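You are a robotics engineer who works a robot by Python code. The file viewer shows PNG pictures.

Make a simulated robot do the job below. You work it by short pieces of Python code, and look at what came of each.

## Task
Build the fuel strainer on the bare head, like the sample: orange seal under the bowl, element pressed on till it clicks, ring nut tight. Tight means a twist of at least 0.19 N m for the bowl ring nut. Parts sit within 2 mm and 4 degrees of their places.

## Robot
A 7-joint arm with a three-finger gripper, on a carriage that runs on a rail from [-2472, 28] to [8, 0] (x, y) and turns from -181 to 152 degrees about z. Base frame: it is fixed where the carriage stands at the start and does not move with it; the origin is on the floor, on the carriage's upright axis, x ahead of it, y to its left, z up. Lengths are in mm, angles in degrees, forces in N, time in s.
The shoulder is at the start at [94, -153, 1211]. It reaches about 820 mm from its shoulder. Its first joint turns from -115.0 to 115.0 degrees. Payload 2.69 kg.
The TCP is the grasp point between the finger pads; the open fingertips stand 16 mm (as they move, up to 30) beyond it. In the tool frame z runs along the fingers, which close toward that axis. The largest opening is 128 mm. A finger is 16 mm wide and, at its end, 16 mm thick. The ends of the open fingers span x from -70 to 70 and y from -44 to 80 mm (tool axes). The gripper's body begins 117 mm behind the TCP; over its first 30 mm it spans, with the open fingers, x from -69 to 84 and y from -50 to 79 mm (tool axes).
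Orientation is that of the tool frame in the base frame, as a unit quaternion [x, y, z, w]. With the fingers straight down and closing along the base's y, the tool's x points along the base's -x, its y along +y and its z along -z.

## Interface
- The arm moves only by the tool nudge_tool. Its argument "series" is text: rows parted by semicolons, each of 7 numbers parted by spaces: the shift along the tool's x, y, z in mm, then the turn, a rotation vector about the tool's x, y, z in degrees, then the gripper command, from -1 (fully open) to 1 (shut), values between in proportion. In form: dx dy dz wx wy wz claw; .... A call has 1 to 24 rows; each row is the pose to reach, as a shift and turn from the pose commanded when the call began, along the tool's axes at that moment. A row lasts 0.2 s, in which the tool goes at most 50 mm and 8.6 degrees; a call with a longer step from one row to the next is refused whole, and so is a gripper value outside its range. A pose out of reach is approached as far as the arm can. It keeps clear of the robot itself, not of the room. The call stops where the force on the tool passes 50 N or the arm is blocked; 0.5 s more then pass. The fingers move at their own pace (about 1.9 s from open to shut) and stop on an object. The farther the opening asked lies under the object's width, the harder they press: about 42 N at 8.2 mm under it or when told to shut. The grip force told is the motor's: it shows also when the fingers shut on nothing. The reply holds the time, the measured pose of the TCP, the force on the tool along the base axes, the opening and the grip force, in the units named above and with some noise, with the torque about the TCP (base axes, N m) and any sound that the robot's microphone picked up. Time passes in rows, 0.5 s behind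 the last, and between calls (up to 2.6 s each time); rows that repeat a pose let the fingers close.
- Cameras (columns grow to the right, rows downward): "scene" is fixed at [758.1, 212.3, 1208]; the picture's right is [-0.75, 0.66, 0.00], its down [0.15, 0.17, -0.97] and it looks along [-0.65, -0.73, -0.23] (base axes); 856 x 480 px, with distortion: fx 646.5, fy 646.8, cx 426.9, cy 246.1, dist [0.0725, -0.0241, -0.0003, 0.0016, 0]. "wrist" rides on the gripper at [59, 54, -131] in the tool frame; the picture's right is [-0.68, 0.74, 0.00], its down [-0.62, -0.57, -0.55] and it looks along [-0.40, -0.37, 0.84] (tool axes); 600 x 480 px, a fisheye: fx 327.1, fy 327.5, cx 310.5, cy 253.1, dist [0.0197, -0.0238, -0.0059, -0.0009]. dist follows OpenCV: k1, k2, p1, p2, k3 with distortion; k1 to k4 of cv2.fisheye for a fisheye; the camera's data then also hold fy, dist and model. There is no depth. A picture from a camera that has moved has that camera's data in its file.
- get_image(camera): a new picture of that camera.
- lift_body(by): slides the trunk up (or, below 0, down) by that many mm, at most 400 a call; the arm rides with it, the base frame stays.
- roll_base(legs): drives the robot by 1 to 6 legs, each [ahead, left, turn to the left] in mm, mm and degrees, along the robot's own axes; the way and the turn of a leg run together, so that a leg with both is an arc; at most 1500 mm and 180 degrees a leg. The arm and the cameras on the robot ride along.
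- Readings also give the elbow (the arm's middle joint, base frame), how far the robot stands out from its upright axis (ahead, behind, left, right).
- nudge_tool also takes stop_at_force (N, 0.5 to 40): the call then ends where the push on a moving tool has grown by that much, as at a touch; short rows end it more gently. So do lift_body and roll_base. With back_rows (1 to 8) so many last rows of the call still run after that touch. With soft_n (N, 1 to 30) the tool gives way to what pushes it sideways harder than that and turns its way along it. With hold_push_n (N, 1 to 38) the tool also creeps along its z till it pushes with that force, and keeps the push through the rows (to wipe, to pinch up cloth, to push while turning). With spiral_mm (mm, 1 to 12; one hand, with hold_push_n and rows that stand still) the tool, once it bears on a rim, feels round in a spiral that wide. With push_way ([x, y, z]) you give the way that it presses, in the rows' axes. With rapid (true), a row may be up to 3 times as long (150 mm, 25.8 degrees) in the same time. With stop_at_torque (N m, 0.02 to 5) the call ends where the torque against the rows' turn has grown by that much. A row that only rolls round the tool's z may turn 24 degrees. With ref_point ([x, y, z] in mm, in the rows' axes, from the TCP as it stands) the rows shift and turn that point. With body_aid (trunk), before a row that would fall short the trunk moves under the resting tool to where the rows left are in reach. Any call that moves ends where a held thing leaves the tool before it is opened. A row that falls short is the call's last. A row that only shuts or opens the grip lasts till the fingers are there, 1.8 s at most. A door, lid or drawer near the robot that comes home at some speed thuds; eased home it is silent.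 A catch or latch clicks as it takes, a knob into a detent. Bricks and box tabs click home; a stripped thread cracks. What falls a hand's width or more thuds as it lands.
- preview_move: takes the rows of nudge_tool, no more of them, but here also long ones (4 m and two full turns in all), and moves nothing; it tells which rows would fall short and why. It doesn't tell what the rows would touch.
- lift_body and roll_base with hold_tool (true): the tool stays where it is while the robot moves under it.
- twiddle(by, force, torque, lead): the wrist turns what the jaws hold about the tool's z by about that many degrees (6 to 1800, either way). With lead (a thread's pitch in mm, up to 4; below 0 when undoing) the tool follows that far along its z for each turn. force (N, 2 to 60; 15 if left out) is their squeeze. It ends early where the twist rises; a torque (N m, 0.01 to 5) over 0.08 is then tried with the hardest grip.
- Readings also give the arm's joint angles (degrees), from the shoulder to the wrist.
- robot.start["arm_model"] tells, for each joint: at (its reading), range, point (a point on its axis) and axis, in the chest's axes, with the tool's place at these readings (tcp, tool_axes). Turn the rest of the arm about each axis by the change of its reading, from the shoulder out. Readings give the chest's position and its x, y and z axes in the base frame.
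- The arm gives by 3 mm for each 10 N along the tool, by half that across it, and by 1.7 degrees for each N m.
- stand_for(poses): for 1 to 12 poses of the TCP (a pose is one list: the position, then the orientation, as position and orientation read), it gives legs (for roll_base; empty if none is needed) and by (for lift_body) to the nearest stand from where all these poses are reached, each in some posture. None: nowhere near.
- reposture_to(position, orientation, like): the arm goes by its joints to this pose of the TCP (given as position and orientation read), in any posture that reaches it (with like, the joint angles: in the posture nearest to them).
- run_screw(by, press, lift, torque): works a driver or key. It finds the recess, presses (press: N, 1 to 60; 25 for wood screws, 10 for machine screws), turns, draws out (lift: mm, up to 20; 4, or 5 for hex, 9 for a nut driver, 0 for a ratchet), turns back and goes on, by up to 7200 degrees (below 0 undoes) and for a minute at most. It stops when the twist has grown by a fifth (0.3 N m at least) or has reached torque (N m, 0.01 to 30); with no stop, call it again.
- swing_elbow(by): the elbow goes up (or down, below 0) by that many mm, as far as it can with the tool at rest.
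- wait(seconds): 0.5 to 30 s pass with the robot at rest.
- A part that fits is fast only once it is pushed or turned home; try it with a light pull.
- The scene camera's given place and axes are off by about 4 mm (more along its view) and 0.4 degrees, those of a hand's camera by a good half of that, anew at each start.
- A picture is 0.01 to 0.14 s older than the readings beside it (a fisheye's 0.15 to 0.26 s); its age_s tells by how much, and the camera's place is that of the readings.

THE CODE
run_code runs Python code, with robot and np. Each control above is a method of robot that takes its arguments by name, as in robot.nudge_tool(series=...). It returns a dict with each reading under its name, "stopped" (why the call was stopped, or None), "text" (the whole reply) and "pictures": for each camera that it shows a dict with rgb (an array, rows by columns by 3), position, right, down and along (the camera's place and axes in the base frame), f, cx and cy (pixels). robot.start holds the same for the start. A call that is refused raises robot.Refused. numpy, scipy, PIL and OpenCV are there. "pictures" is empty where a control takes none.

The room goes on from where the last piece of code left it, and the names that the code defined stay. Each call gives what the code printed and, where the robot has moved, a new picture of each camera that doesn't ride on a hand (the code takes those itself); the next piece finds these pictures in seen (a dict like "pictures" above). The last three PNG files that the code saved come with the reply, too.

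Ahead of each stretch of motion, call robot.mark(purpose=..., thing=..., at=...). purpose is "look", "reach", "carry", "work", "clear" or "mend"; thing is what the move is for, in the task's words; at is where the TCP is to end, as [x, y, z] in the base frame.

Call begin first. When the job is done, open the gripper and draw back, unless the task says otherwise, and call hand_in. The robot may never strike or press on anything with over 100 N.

Request:
begin()

```text
The code runs in /workdir/runs/start0.
time: 0.0
position: [113.1, -504.1, 1137.3]
orientation: [0.0, 1.0, 0.0, 0.0]
ft_force: [-0.6, 0.1, 0.3]
ft_torque: [-0.01, -0.02, -0.02]
opening: 127.6
gripper_force: 0.1
joint angles: [77.6, 9.1, 19.1, 97.8, -20.8, 74.4, -107.5]
elbow: [101.7, -276.5, 1492.6]
trunk travel left (down, up): [-848.0, 142.0]
robot x, y, heading: [3.9, -0.4, -0.1]
stands out: [220.0, 2683.0, 236.0, 555.0]
chest position: [-0.6, -0.8, 1230.2]
chest axes: [[1.0, 0.0, 0.0], [0.0, 1.0, 0.0], [0.0, 0.0, 1.0]]
at 0 s; pictures: scene
```

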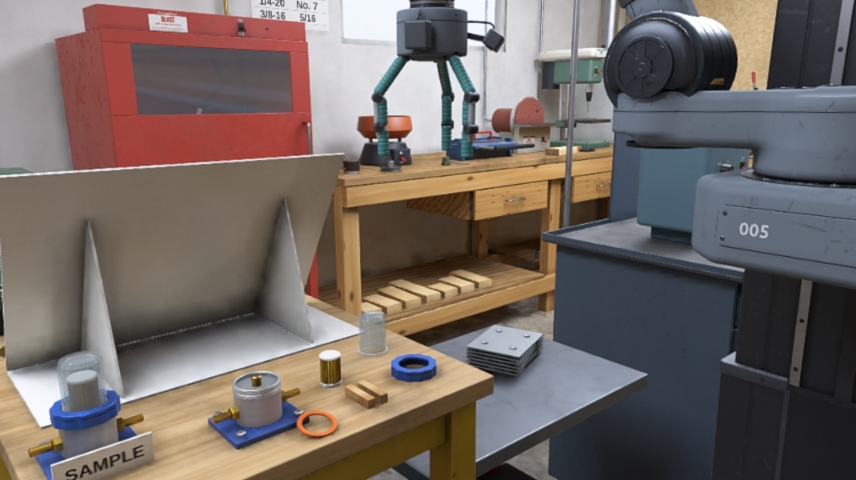

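```python
import numpy as np, cv2
from PIL import Image
print({k:(v if k!='pictures' else list(v)) for k,v in robot.start.items()})
s=robot.get_image(camera='scene'); w=robot.get_image(camera='wrist')
S0=s['pictures']['scene']; W0=w['pictures']['wrist']
print({k:v for k,v in S0.items() if k!='rgb'}); print({k:v for k,v in W0.items() if k!='rgb'})
Image.fromarray(S0['rgb'][280:480,0:500]).resize((1750,700),Image.BICUBIC).save('s.png')
Image.fromarray(W0['rgb']).resize((1200,960),Image.BICUBIC).save('w.png')
```

```text
{'stopped': None, 'text': 'time: 0.0\nposition: [113.1, -504.1, 1137.3]\norientation: [0.0, 1.0, 0.0, 0.0]\nft_force: [-0.6, 0.1, 0.3]\nft_torque: [-0.01, -0.02, -0.02]\nopening: 127.6\ngripper_force: 0.1\njoint angles: [77.6, 9.1, 19.1, 97.8, -20.8, 74.4, -107.5]\nelbow: [101.7, -276.5, 1492.6]\ntrunk travel left (down, up): [-848.0, 142.0]\nrobot x, y, heading: [3.9, -0.4, -0.1]\nstands out: [220.0, 2683.0, 236.0, 555.0]\nchest position: [-0.6, -0.8, 1230.2]\nchest axes: [[1.0, 0.0, 0.0], [0.0, 1.0, 0.0], [0.0, 0.0, 1.0]]', 'time': 0.0, 'position': [113.1, -504.1, 1137.3], 'orientation': [0.0, 1.0, 0.0, 0.0], 'ft_force': [-0.6, 0.1, 0.3], 'ft_torque': [-0.01, -0.02, -0.02], 'opening': 127.6, 'gripper_force': 0.1, 'joint angles': [77.6, 9.1, 19.1, 97.8, -20.8, 74.4, -107.5], 'elbow': [101.7, -276.5, 1492.6], 'trunk travel left (down, up)': [-848.0, 142.0], 'robot x, y, heading': [3.9, -0.4, -0.1], 'stands out': [220.0, 2683.0, 236.0, 555.0], 'chest position': [-0.6, -0.8, 1230.2], 'chest axes': [[1.0, 0.0, 0.0], [0.0, 1.0, 0.0], [0.0, 0.0, 1.0]], 'pictures': ['scene', 'wrist'], 'arm_model': {'at': [77.63, 9.12, 19.06, 97.79, -20.79, 74.42, -107.54], 'range': [[-112.0, 112.0], [-135.0, 135.0], [-18.0, 155.0], [2.0, 147.0], [-164.0, 164.0], [-164.0, 164.0],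 [-172.0, 172.0]], 'point': [[60.0, 0.0, -100.0], [93.6, -153.4, -20.0], [93.6, -153.4, 0.0], [100.8, -280.1, 260.0], [105.5, -362.4, 257.7], [113.5, -503.6, 186.1], [113.5, -503.6, 116.1]], 'axis': [[0.0, 0.0, -1.0], [0.0, 0.0, -1.0], [0.9984, 0.0567, 0.0], [0.9984, 0.0567, 0.0], [0.0506, -0.8908, -0.4516], [0.8257, -0.2611, -0.5001], [0.0001, 0.0, -1.0]], 'slides': [False, False, False, False, False, False, False], 'tcp': [113.5, -503.6, -93.9], 'tool_axes': [[-1.0, 0.0002, -0.0001], [0.0002, 1.0, 0.0], [0.0001, 0.0, -1.0]]}}
{'position': array([ 758.1,  212.3, 1208. ]), 'right': array([-0.7488,  0.6628,  0.    ]), 'down': array([ 0.1526,  0.1724, -0.9731]), 'along': array([-0.645 , -0.7287, -0.2302]), 'f': 646.5, 'cx': 426.9, 'cy': 246.1, 'fy': 646.8, 'dist': array([ 0.0725, -0.0241, -0.0003,  0.0016,  0.    ]), 'model': 'radial', 'age_s': 0.115}
{'position': array([  53.5, -449.7, 1267.9]), 'right': array([ 0.6775,  0.7355, -0.001 ]), 'down': array([ 0.6148, -0.5655,  0.5498]), 'along': array([ 0.4038, -0.3731, -0.8353]), 'f': 327.1, 'cx': 310.5, 'cy': 253.1, 'fy': 327.5, 'dist': array([ 0.0197, -0.0238, -0.0059, -0.0009]), 'model': 'fisheye', 'age_s': 0.233}
at 0 s; pictures: s.png, w.png
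```

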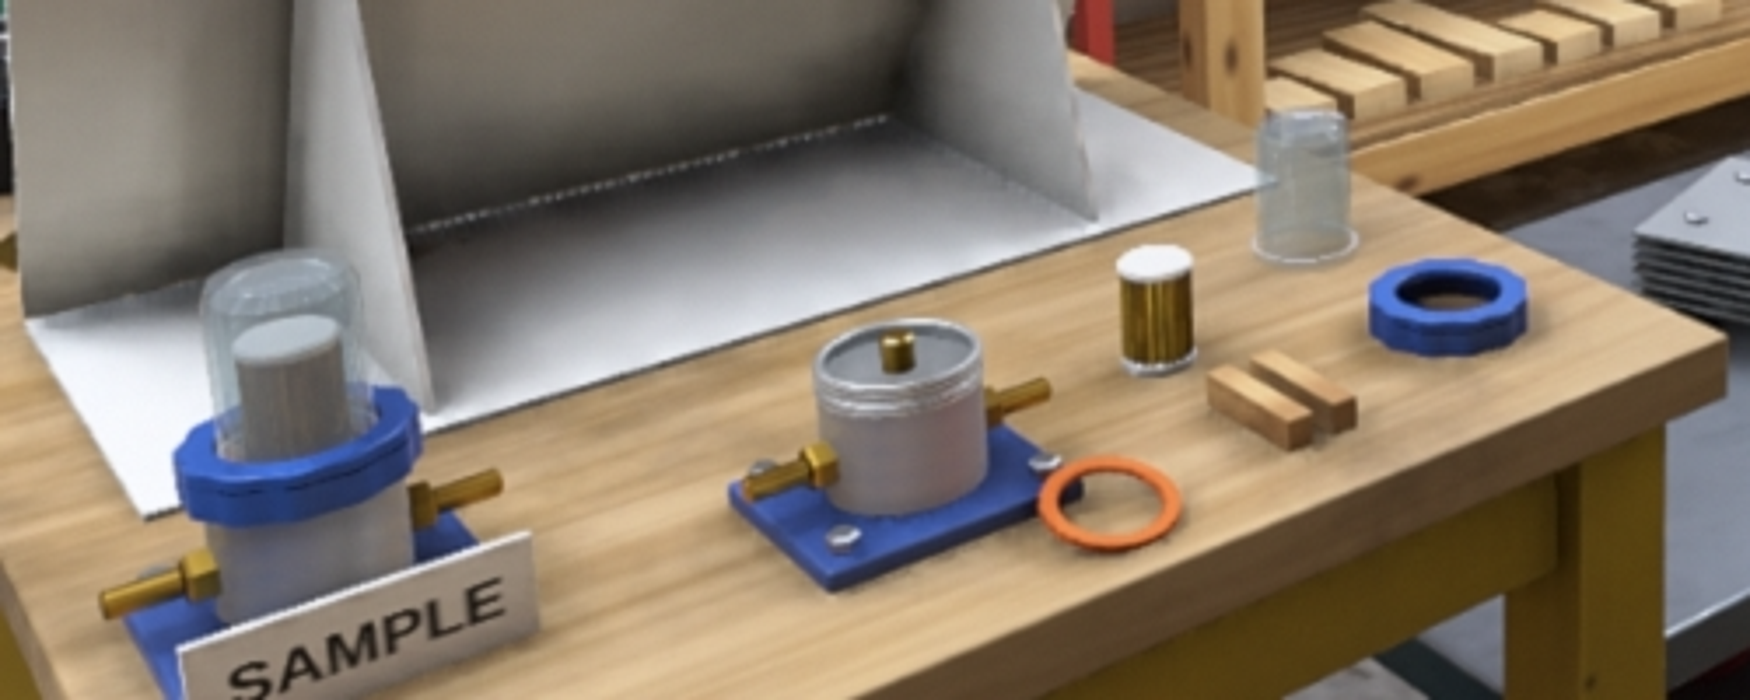

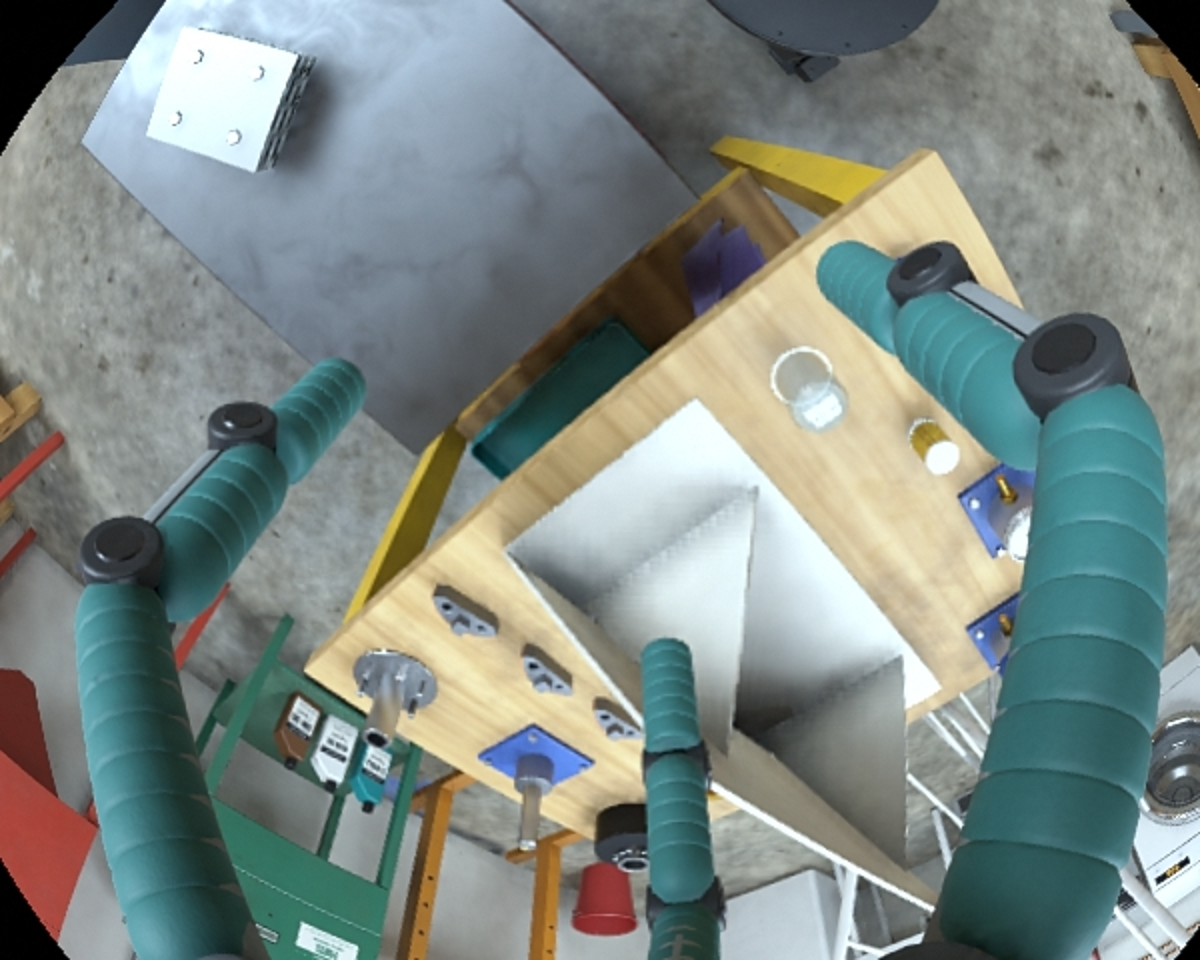

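```python
from scipy.spatial.transform import Rotation as Rot
from scipy.optimize import least_squares
def Kof(c): return np.array([[c['f'],0,c['cx']],[0,c['fy'],c['cy']],[0,0,1.]])
def Rof(c):
    R=np.array([c['right'],c['down'],c['along']]).T
    u,_,vt=np.linalg.svd(R); return u@vt
def ray(c,u,v):
    p=np.array([[[u,v]]],float)
    if c['model']=='fisheye': n=cv2.fisheye.undistortPoints(p,Kof(c),np.array(c['dist'],float))[0,0]
    else: n=cv2.undistortPoints(p,Kof(c),np.array(c['dist'],float))[0,0]
    d=Rof(c)@np.array([n[0],n[1],1]); return np.array(c['position'],float),d/np.linalg.norm(d)
def proj(c,P):
    P=np.atleast_2d(np.array(P,float)); q=(P-c['position'])@Rof(c)
    if c['model']=='fisheye':
        r=np.hypot(q[:,0],q[:,1]); th=np.arctan2(r,q[:,2]); k=c['dist']
        td=th*(1+k[0]*th**2+k[1]*th**4+k[2]*th**6+k[3]*th**8); s=td/np.maximum(r,1e-9)
        return np.c_[c['f']*q[:,0]*s+c['cx'],c['fy']*q[:,1]*s+c['cy']]
    return cv2.projectPoints(q,np.zeros(3),np.zeros(3),Kof(c),np.array(c['dist'],float))[0][:,0]
def tri(obs):
    A=np.zeros((3,3));b=np.zeros(3);rs=[ray(*o) for o in obs]
    for o,d in rs:
        M=np.eye(3)-np.outer(d,d);A+=M;b+=M@o
    P=np.linalg.solve(A,b)
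    return P.round(1),[round(float(np.linalg.norm(np.cross(P-o,d))),1) for o,d in rs]
def onz(c,u,v,z):
    o,d=ray(c,u,v); return (o+d*(z-o[2])/d[2]).round(1)
def crop(c,x0,y0,x1,y1,s,name,pts=None,grid=True):
    img=c['rgb'] if isinstance(c,dict) else c
    im=cv2.resize(np.ascontiguousarray(img[y0:y1,x0:x1]),None,fx=s,fy=s,interpolation=cv2.INTER_CUBIC)
    if grid:
        st=10 if s>=5 else 20 if s>=3 else 50
        for x in range((x0//st+1)*st,x1,st):
            X=int((x-x0+.5)*s); cv2.line(im,(X,0),(X,8),(255,0,0),1); cv2.putText(im,str(x),(X-12,20),0,.38,(255,0,0),1)
        for y in range((y0//st+1)*st,y1,st):
            Y=int((y-y0+.5)*s); cv2.line(im,(0,Y),(8,Y),(255,0,0),1); cv2.putText(im,str(y),(10,Y+4),0,.38,(255,0,0),1)
    if pts is not None:
        for p in pts: cv2.circle(im,(int(round((p[0]-x0+.5)*s-.5)),int(round((p[1]-y0+.5)*s-.5))),1,(255,0,255),-1)
    if name: Image.fromarray(im).save(name)
    return im
def sc(x,y): return (S0,(x+.5)/3.5-.5,(y+.5)/3.5-.5+280)
def wr(x,y): return (W0,(x+.5)/2-.5,(y+.5)/2-.5)
print('corner',tri([sc(1727,337),wr(934,150)]))
print('sheet corner',tri([sc(1283,182),wr(697,398)]))
print('sheet corner2',tri([sc(147,517),wr(940,690)]))
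print('gusset',tri([sc(1096,219),wr(755,486)]))
print('elem top',tri([sc(1155,262),wr(942,457)]))
print('bowl base',tri([sc(1305,243),wr(802,377)]))
print('plate corner',tri([sc(430,410),wr(902,657)]))
def avg(cam,n=6):
    cs=[robot.get_image(camera=cam)['pictures'][cam] for i in range(n)]
    c=dict(cs[-1]); c['rgb']=np.mean([x['rgb'] for x in cs],0).round().astype(np.uint8)
    for k in ['position','right','down','along']: c[k]=np.mean([x[k] for x in cs],0)
    return c
S0=avg('scene',8); W0=avg('wrist',8)
crop(S0,195,340,355,460,8,'a.png');crop(S0,305,295,465,415,8,'b.png');crop(S0,10,340,170,480,7,'c.png')
```

```text
corner (array([ 187.6, -303.9,  857.6]), [1.0, 1.0])
sheet corner (array([ 220. , -533.7,  859.9]), [0.5, 0.5])
sheet corner2 (array([ 641.6, -540.6,  860. ]), [2.3, 2.3])
gusset (array([ 303.7, -546.6,  861.2]), [0.3, 0.3])
elem top (array([ 355.1, -422.4,  895.9]), [0.3, 0.3])
bowl base (array([ 255.6, -469.5,  861.3]), [0.0, 0.0])
plate corner (array([ 557.9, -549.1,  862.3]), [0.7, 0.7])
at 0 s; pictures: a.png, b.png, c.png
```

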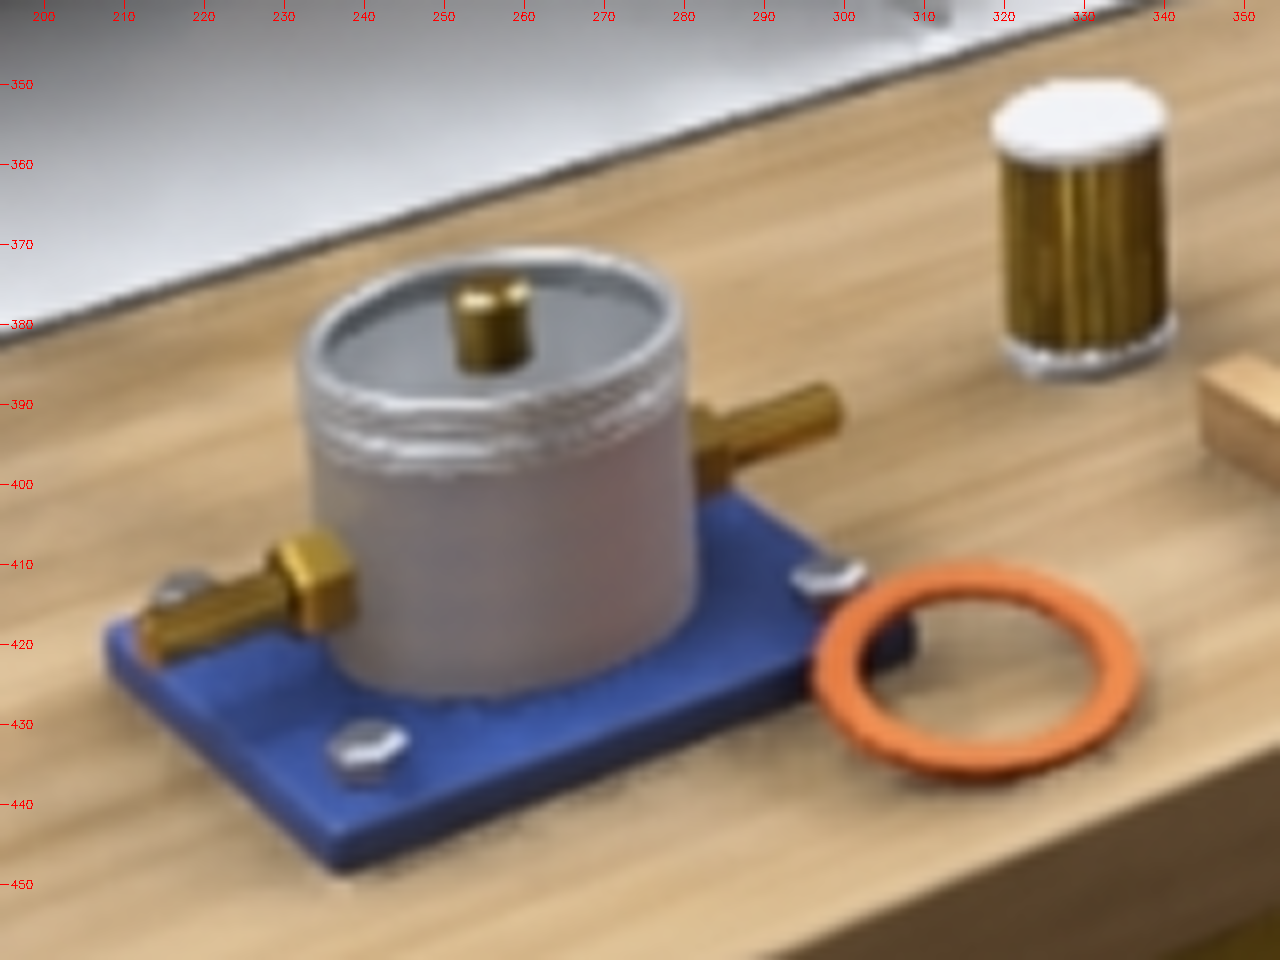

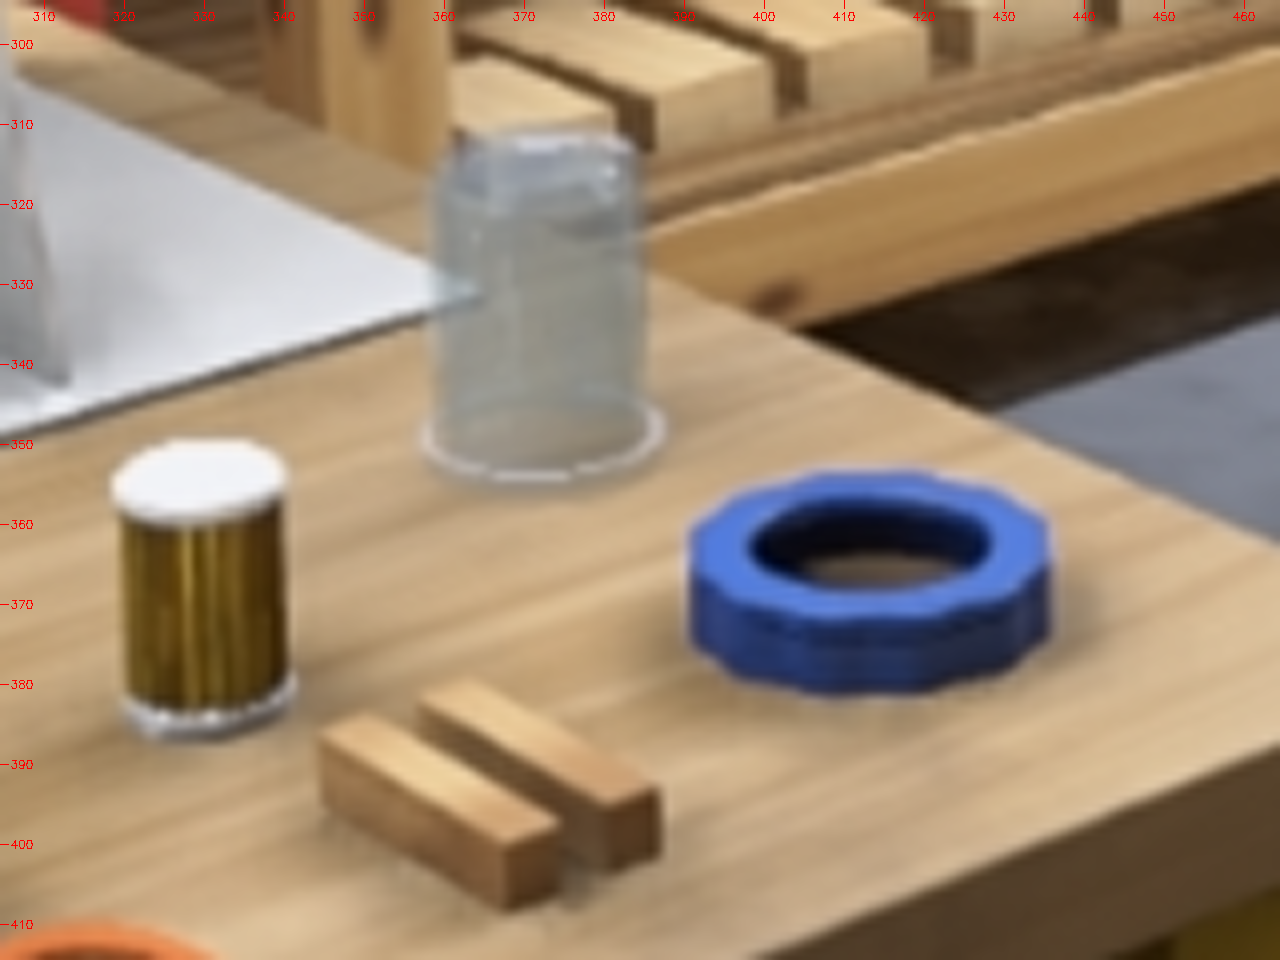

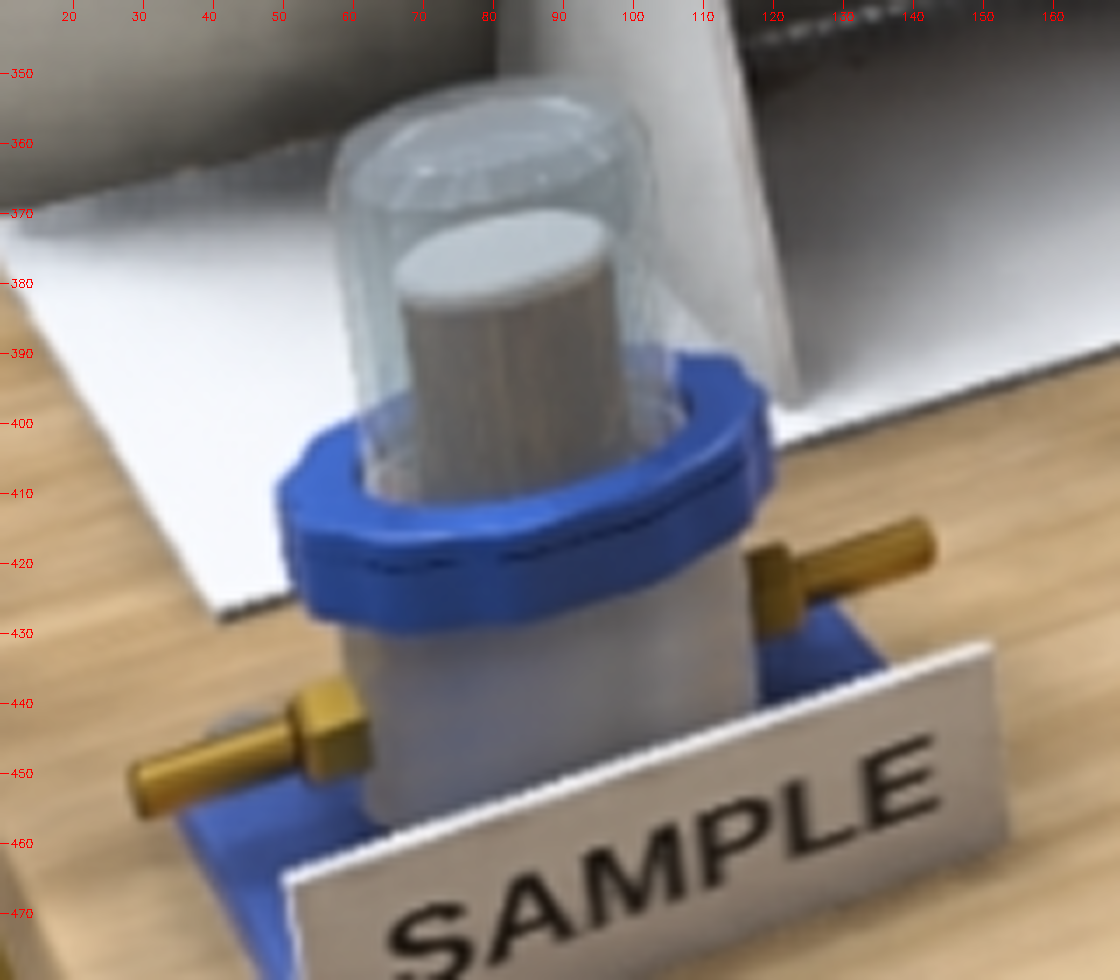

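```python
crop(S0,360,0,520,180,6,'a.png');crop(W0,390,90,600,300,5,'b.png');crop(W0,80,160,200,280,8,'c.png')
for n,(u,v,z) in dict(nut=(413.2,362.3,874),seal=(316.5,422.7,864),head=(256.2,380.3,907),stud=(256,376,914),plc=(237.3,448.6,858),plc2=(309,422,858),plc3=(208,423,858),blk=(368,408,858),blk2=(387,401.5,858),blk3=(344.5,394,858)).items(): print(n,onz(S0,u,v,z))
```

```text
nut [ 261.4 -375.2  874. ]
seal [ 426.5 -340.7  864. ]
head [ 466.7 -393.5  907. ]
stud [ 468.7 -389.3  914. ]
plc [ 507.7 -359.   858. ]
plc2 [ 426.  -357.1  858. ]
plc3 [ 507.8 -429.   858. ]
blk [ 359.1 -340.   858. ]
blk2 [ 333.1 -338.1  858. ]
blk3 [ 359.1 -387.   858. ]
at 0 s; pictures: a.png, b.png, c.png
```

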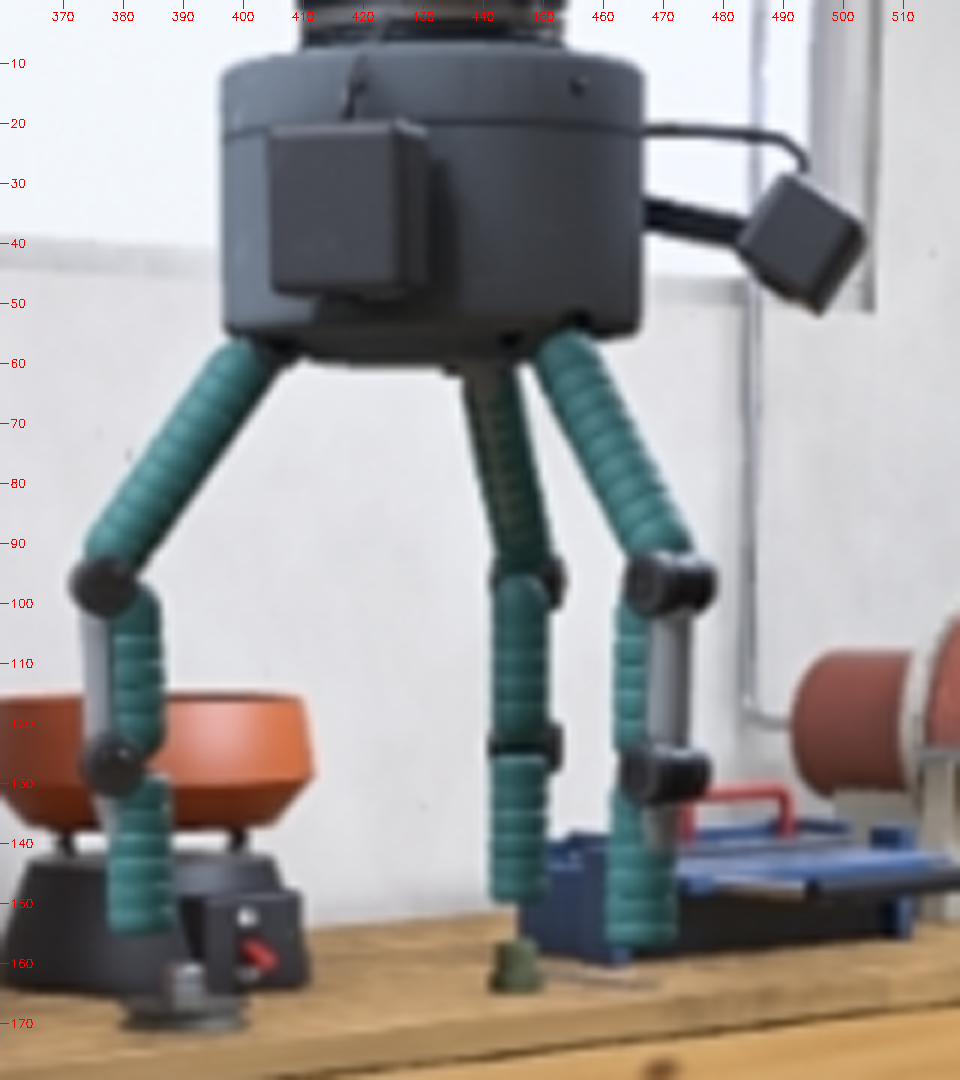

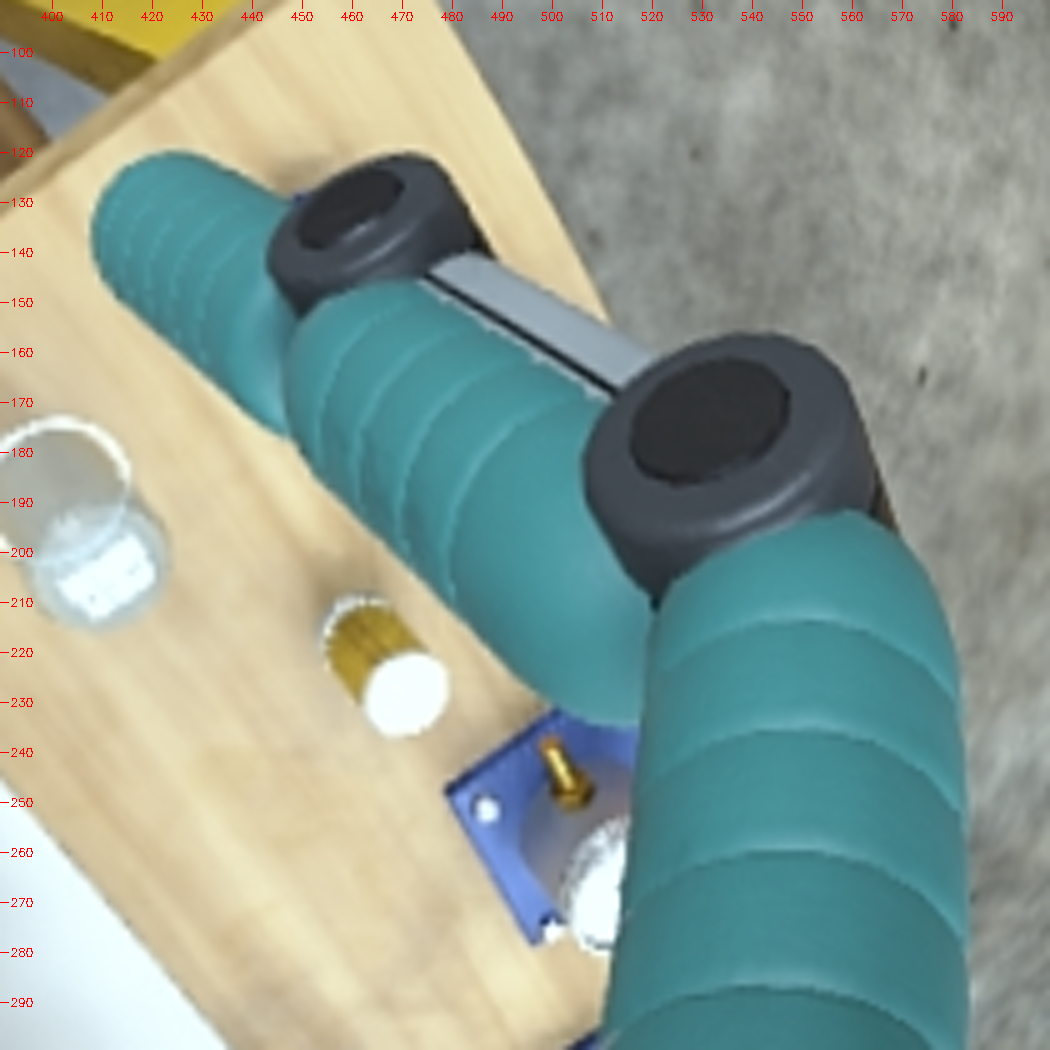

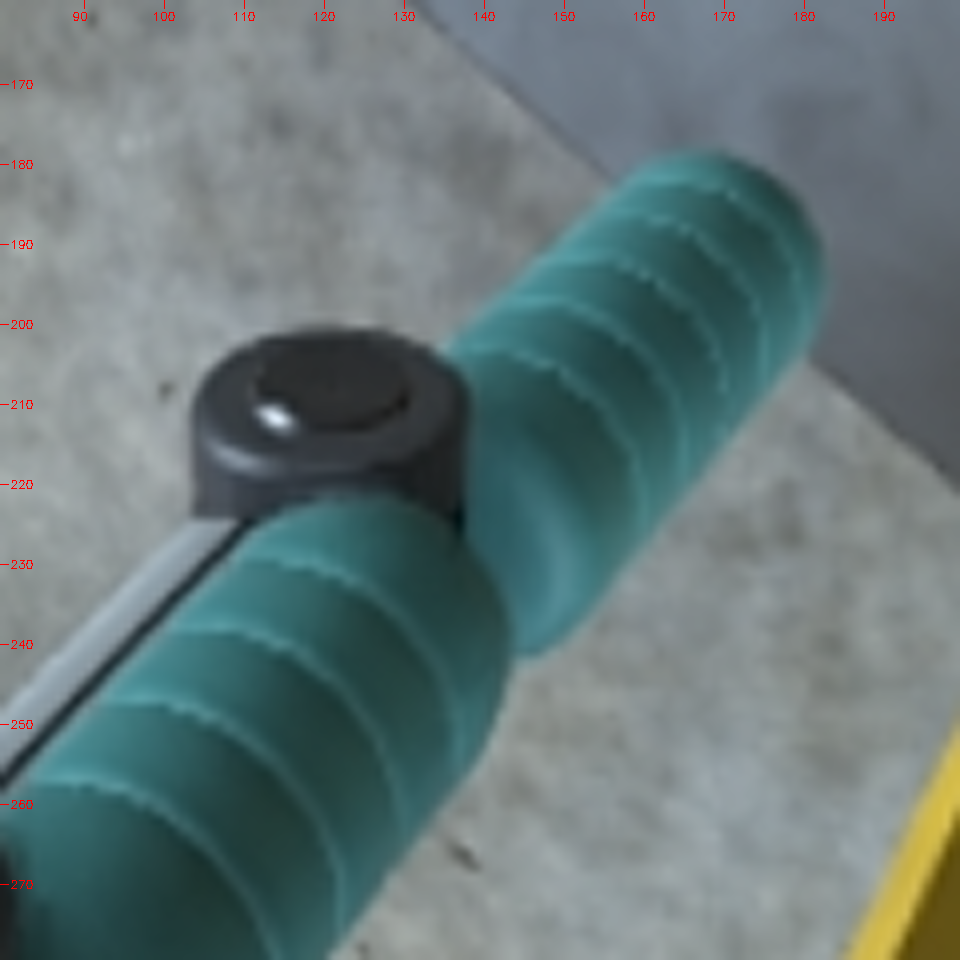

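```python
from scipy.ndimage import map_coordinates, gaussian_filter1d
from scipy.spatial.transform import Slerp
def circ(C,r,n=(0,0,1),a=None):
    n=np.array(n,float);n/=np.linalg.norm(n);e1=np.array([1,0,0.])-n*n[0];e1/=np.linalg.norm(e1);e2=np.cross(n,e1)
    a=np.radians(np.arange(0,360,6) if a is None else np.array(a,float))
    return np.array(C,float)+r*(np.outer(np.cos(a),e1)+np.outer(np.sin(a),e2))
def edges(c,F,C,r,n=(0,0,1),a=None,sign=1,w=2.5,thr=0):
    a=np.arange(0,360,6) if a is None else np.array(a,float)
    p=proj(c,circ(C,r,n,a));t=proj(c,circ(C,r,n,a+.5))-p;t/=np.linalg.norm(t,axis=1)[:,None]
    N=np.c_[t[:,1],-t[:,0]];N*=np.sign(((p-proj(c,C))*N).sum(1))[:,None]
    s=np.arange(-w,w+.01,.05);out=[]
    for pi,ni in zip(p,N):
        q=pi+np.outer(s,ni);v=map_coordinates(F,[q[:,1],q[:,0]],order=3,mode='nearest');g=np.gradient(gaussian_filter1d(v,6),s)*sign
        k=g.argmax()
        if 3<k<len(s)-4 and g[k]>thr: out.append(q[k])
    return np.array(out)
def cres(c,pts,C,r,n=(0,0,1)):
    p=proj(c,circ(C,r,n,np.arange(0,360,1.)));t=np.roll(p,-1,0)-np.roll(p,1,0);t/=np.linalg.norm(t,axis=1)[:,None]
    k=((pts[:,None]-p[None])**2).sum(2).argmin(1);d=pts-p[k]
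    return d[:,0]*t[k,1]-d[:,1]*t[k,0]
def orange(c):
    f=c['rgb'].astype(float);return (f[...,0]-f[...,1])
def lum(c): return c['rgb'].astype(float)@[.299,.587,.114]
n0=np.array([0,.15,1])
pts=np.r_[proj(S0,circ([426.5,-340.7,864],21.5,n0)),proj(S0,circ([426.5,-340.7,864],16,n0)),proj(S0,circ([466.7,-393.5,907],25)),proj(S0,circ([466.7,-393.5,907],22.3)),proj(S0,circ([466.7,-393.5,864],24.5))]
crop(S0,195,340,355,460,8,'a.png',pts)

def Rdown(yaw,n=(0,0,1)):
    n=np.array(n,float);n/=np.linalg.norm(n);ax=np.cross([0,0,1],n);s=np.linalg.norm(ax)
    T=Rot.from_rotvec(ax/s*np.arcsin(s)) if s>1e-9 else Rot.identity()
    return T*Rot.from_euler('z',yaw,degrees=True)*Rot.from_quat([0,1,0,0])
def claw(op): return float(np.clip(1-2*op/128,-1,1))
CMD=dict(p=np.array([113.1,-504.1,1137.3]),R=Rot.from_quat([0,1,0,0]),g=-1.)
def mkrows(poses):
    rows=[]
    for p,R,g in poses:
        d=CMD['R'].inv().apply(np.array(p,float)-CMD['p']);w=(CMD['R'].inv()*R).as_rotvec(degrees=True)
        rows.append(' '.join('%.3f'%x for x in [*d,*w,g]))
    return '; '.join(rows)
def path(wps,R=None,g=None,step=40,astep=7,nmin=2,ease=True,gfrac=1.,rspan=(0,1),blend=25):
    R=CMD['R'] if R is None else R; g=CMD['g'] if g is None else g
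    P=[CMD['p']]+[np.array(w,float) for w in wps];Q=[P[0]]
    for i in range(1,len(P)-1):
        a,b=P[i-1]-P[i],P[i+1]-P[i];la,lb=np.linalg.norm(a),np.linalg.norm(b);r=min(blend,la*.5,lb*.5)
        A,B=P[i]+a/la*r,P[i]+b/lb*r
        Q+=[(1-t)**2*A+2*t*(1-t)*P[i]+t*t*B for t in np.linspace(0,1,10)]
    Q=np.array(Q+[P[-1]]);s=np.r_[0,np.cumsum(np.linalg.norm(np.diff(Q,axis=0),axis=1))];L=s[-1]
    ang=np.degrees((CMD['R'].inv()*R).magnitude())/(rspan[1]-rspan[0])
    n=max(nmin,int(np.ceil(max(L/step,ang/astep)))+(1 if ease else 0))
    v=np.ones(n)
    if ease and n>2: v[0]=v[-1]=.5
    u=np.cumsum(v)/v.sum();sl=Slerp([0,1],Rot.concatenate([CMD['R'],R]))
    return [(np.array([np.interp(x*L,s,Q[:,k]) for k in range(3)]),sl(float(np.clip((x-rspan[0])/(rspan[1]-rspan[0]),0,1))),CMD['g']+(g-CMD['g'])*min(1,x/gfrac)) for x in u]
def show(r):
    print({k:v for k,v in r.items() if k not in('text','pictures','chest axes','stands out','elbow','trunk travel left (down, up)')})
def run(poses,**kw):
    r=robot.nudge_tool(series=mkrows(poses),**kw)
    if r['stopped'] is None and 'hold_push_n' not in kw and 'soft_n' not in kw: CMD.update(p=np.array(poses[-1][0],float),R=poses[-1][1],g=poses[-1][2])
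    else: CMD.update(p=np.array(r['position'],float),R=Rot.from_quat(r['orientation']),g=poses[-1][2])
    show(r);return r
n0=n0/np.linalg.norm(n0)
hov=np.array([426.5,-340.7,864])+n0*(27+70)
ps=path([hov],Rdown(30,n0),claw(60))
print(hov,len(ps));print(robot.preview_move(series=mkrows(ps))['text'])
print(robot.get_image(camera='wrist')['text'])
```

```text
[ 426.5        -326.31097607  959.92682623] 12
every row is in reach
taken
at 0 s; pictures: scene, a.png
```

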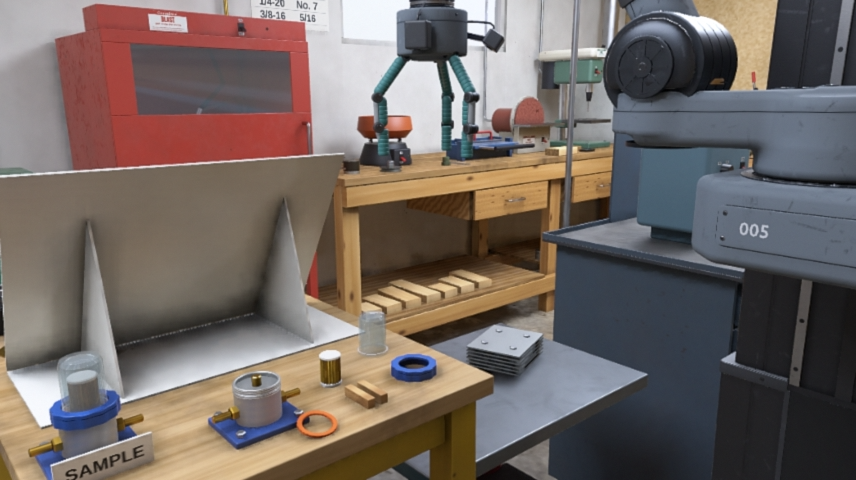

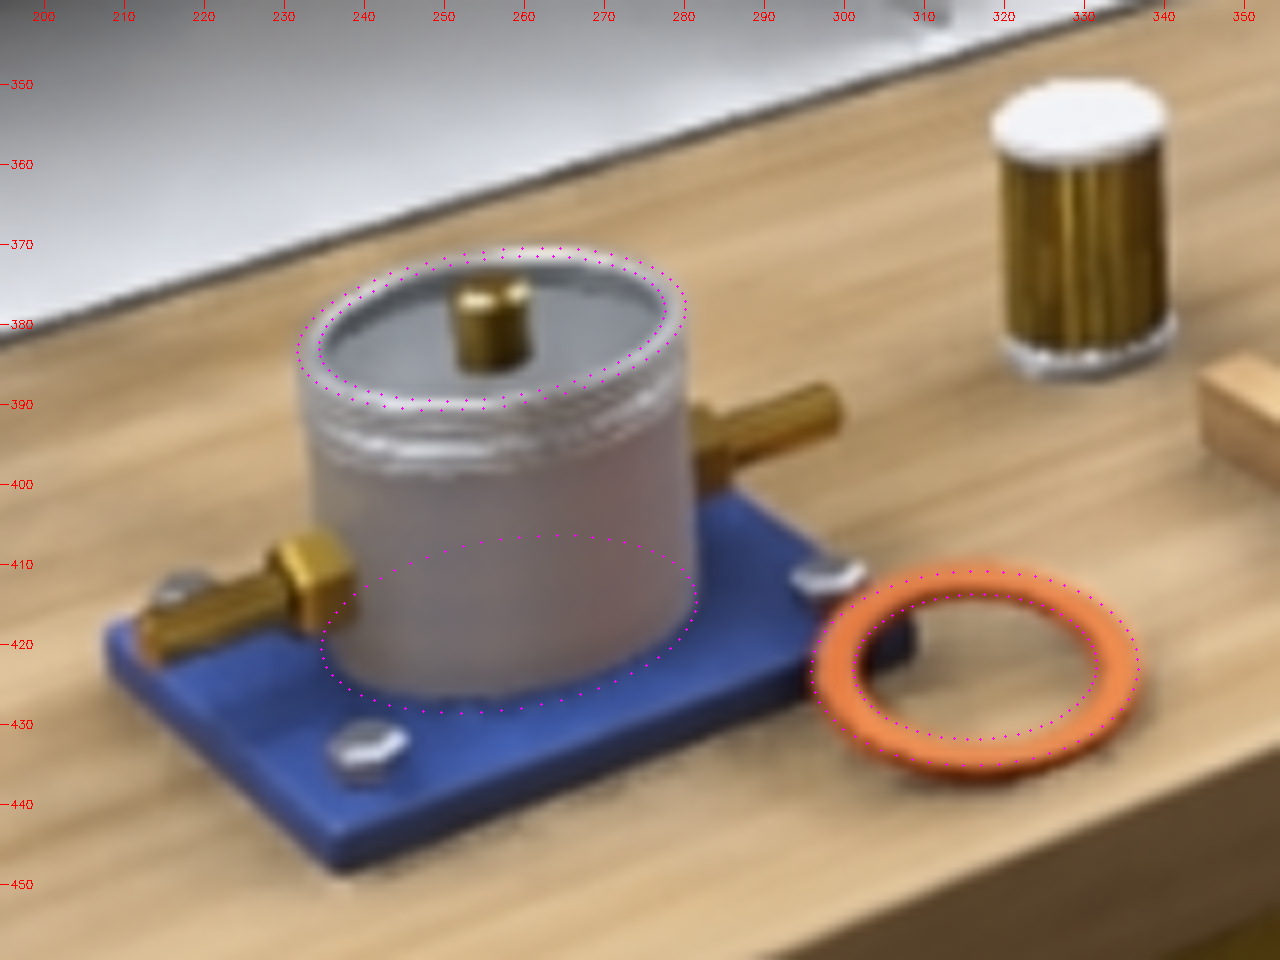

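```python
n0=np.array([-.01,.17,1]);n0/=np.linalg.norm(n0)
hov=np.array([426.5,-340.7,864])+n0*(27+70)
robot.mark(purpose='reach',thing='orange seal',at=hov.round(1).tolist())
r=run(path([hov],Rdown(30,n0),claw(58)))
S1=avg('scene',8);W1=avg('wrist',8);r1=r
print({k:v for k,v in W1.items() if k!='rgb'})
crop(W1,0,0,600,480,2,'a.png');crop(S1,200,280,400,460,6,'b.png')
```

```text
{'stopped': None, 'time': 2.9, 'position': [427.2, -324.5, 960.4], 'orientation': [-0.258, 0.962, -0.082, -0.016], 'ft_force': [0.6, -0.3, 0.8], 'ft_torque': [0.05, -0.03, 0.0], 'opening': 58.5, 'gripper_force': 0.0, 'joint angles': [31.2, 9.3, 35.2, 126.0, -34.2, 16.1, -45.5], "joints allow a turn about the tool's z of": [260.0, -130.0], 'robot x, y, heading': [3.9, -0.4, -0.1], 'chest position': [-0.8, -0.9, 1230.2]}
{'position': array([ 347.5, -286.1, 1085.2]), 'right': array([ 0.2191,  0.9624, -0.1604]), 'down': array([ 0.8106, -0.088 ,  0.579 ]), 'along': array([ 0.543 , -0.2569, -0.7994]), 'f': 327.1, 'cx': 310.5, 'cy': 253.1, 'fy': 327.5, 'dist': array([ 0.0197, -0.0238, -0.0059, -0.0009]), 'model': 'fisheye', 'age_s': 0.242}
at 3 s; pictures: scene, a.png, b.png
```

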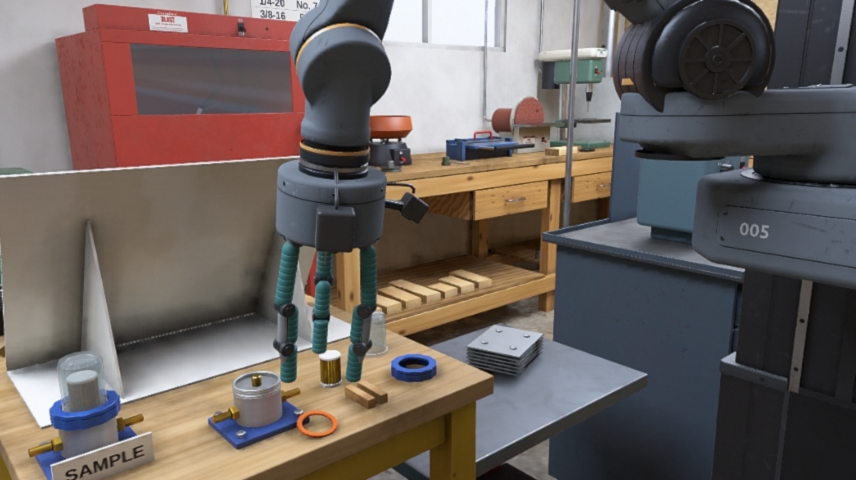

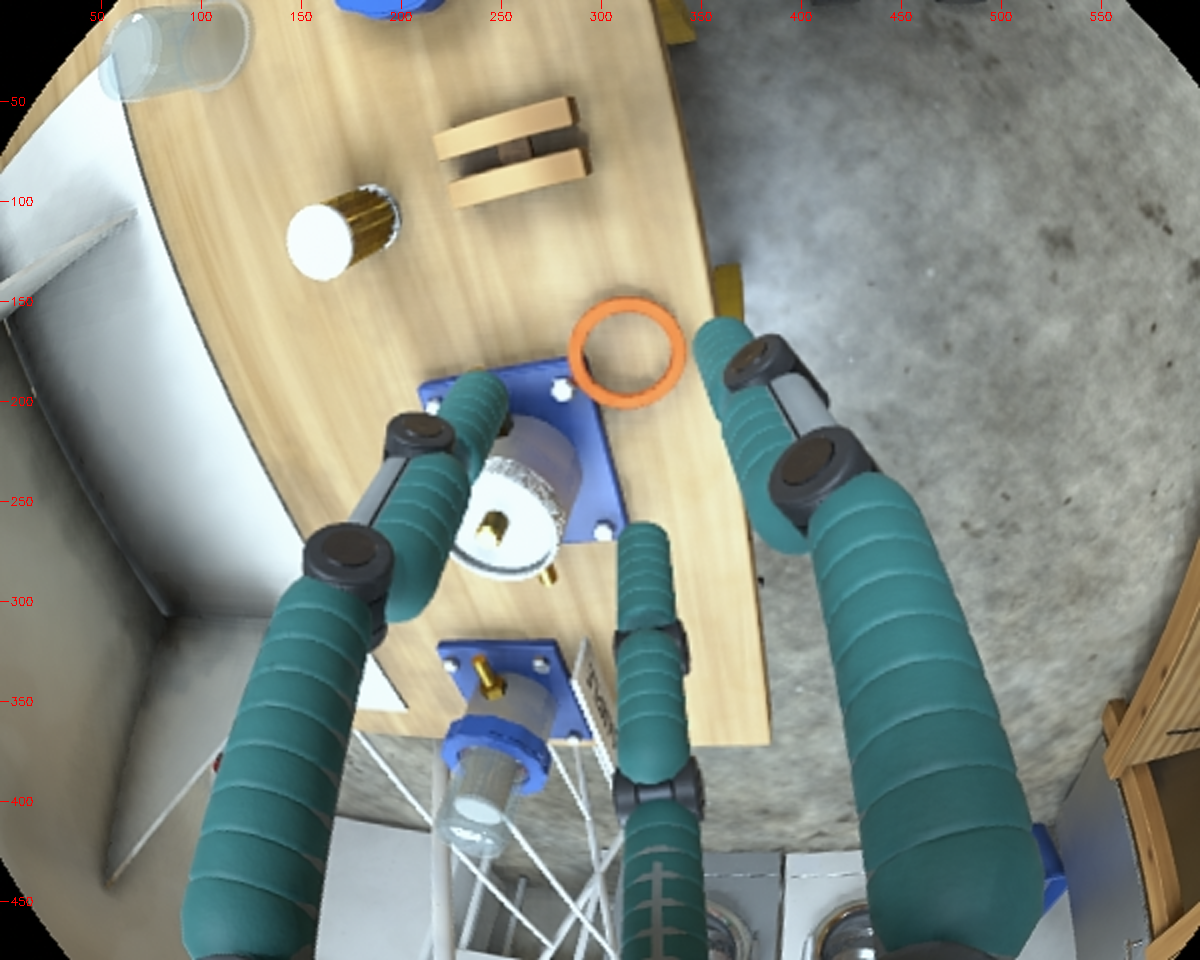

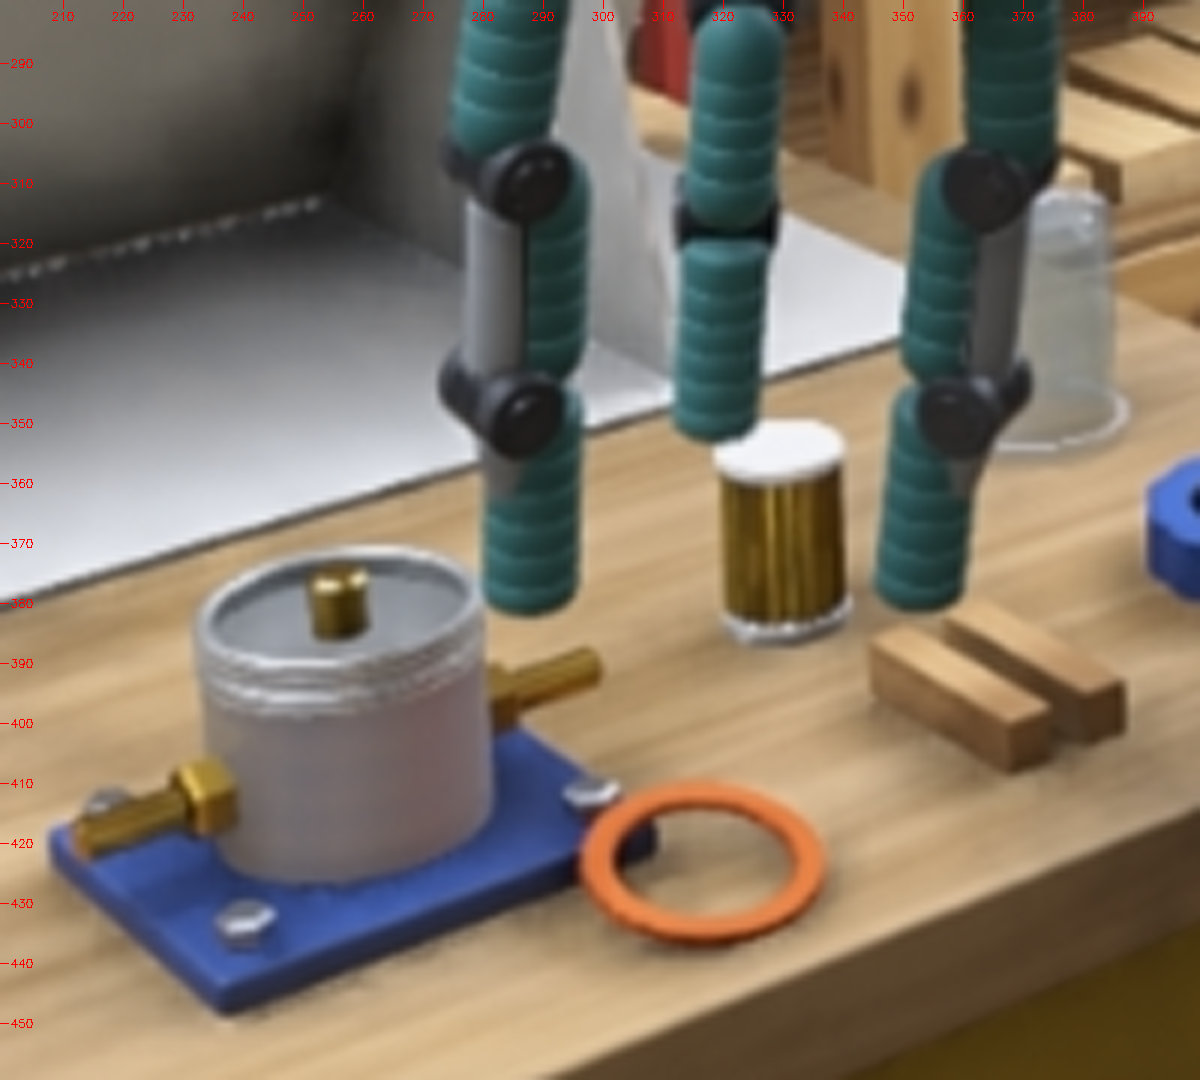

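```python
cs=[robot.get_image(camera='wrist') for i in range(3)]
for c in cs: print(c['pictures']['wrist']['position'],c['pictures']['wrist']['along'],[k for k in c])
RT0=Rot.from_quat([0,1,0,0]);RT1=Rot.from_quat(r1['orientation'])
print(RT0.inv().apply(W0['position']-np.array(robot.start['position'])),RT1.inv().apply(W1['position']-np.array(r1['position'])))
print(RT0.inv().as_matrix()@Rof(W0));print(RT1.inv().as_matrix()@Rof(W1))
print(CMD['p'],CMD['R'].as_quat())
FA=np.radians([90,210,330])
def fingerpts(p,R,op,ext):
    return np.concatenate([R.apply(circ([(op/2+8)*np.cos(a),(op/2+8)*np.sin(a),ext],8,a=np.arange(0,360,15)))+p for a in FA])
F=fingerpts(np.array(r1['position']),RT1,58.5,29.6)
P=np.r_[F,circ([426.5,-340.7,864],21.5,n0),circ([426.5,-340.7,864],16,n0),circ([466.7,-393.5,907],25),circ([466.7,-393.5,907],22.3),circ([355.1,-422.4,896],12.5)]
crop(W1,200,135,390,300,6,'a.png',proj(W1,P));crop(S1,220,320,380,450,7,'b.png',proj(S1,P));crop(W1,200,135,390,300,6,'c.png')
```

```text
[ 347.5 -286.1 1085.2] [ 0.543  -0.2569 -0.7994] ['stopped', 'text', 'taken', 'pictures']
[ 347.5 -286.1 1085.2] [ 0.543  -0.2569 -0.7994] ['stopped', 'text', 'taken', 'pictures']
[ 347.5 -286.1 1085.2] [ 0.543  -0.2569 -0.7994] ['stopped', 'text', 'taken', 'pictures']
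[  59.6   54.4 -130.6] [  59.1898253    53.89964484 -130.35751941]
[[-0.6774961  -0.61476798 -0.4038061 ]
 [ 0.73552566 -0.56550584 -0.37310206]
 [ 0.00101649 -0.54978494  0.83530562]]
[[-6.77224967e-01 -6.16287521e-01 -4.01940338e-01]
 [ 7.35775608e-01 -5.66670481e-01 -3.70835300e-01]
 [ 7.73442742e-04 -5.46876821e-01  8.37212724e-01]]
[ 425.5437663  -324.44402704  959.62337037] [-0.25789912  0.96249261 -0.08250746 -0.01698669]
at 3 s; pictures: a.png, b.png, c.png
```

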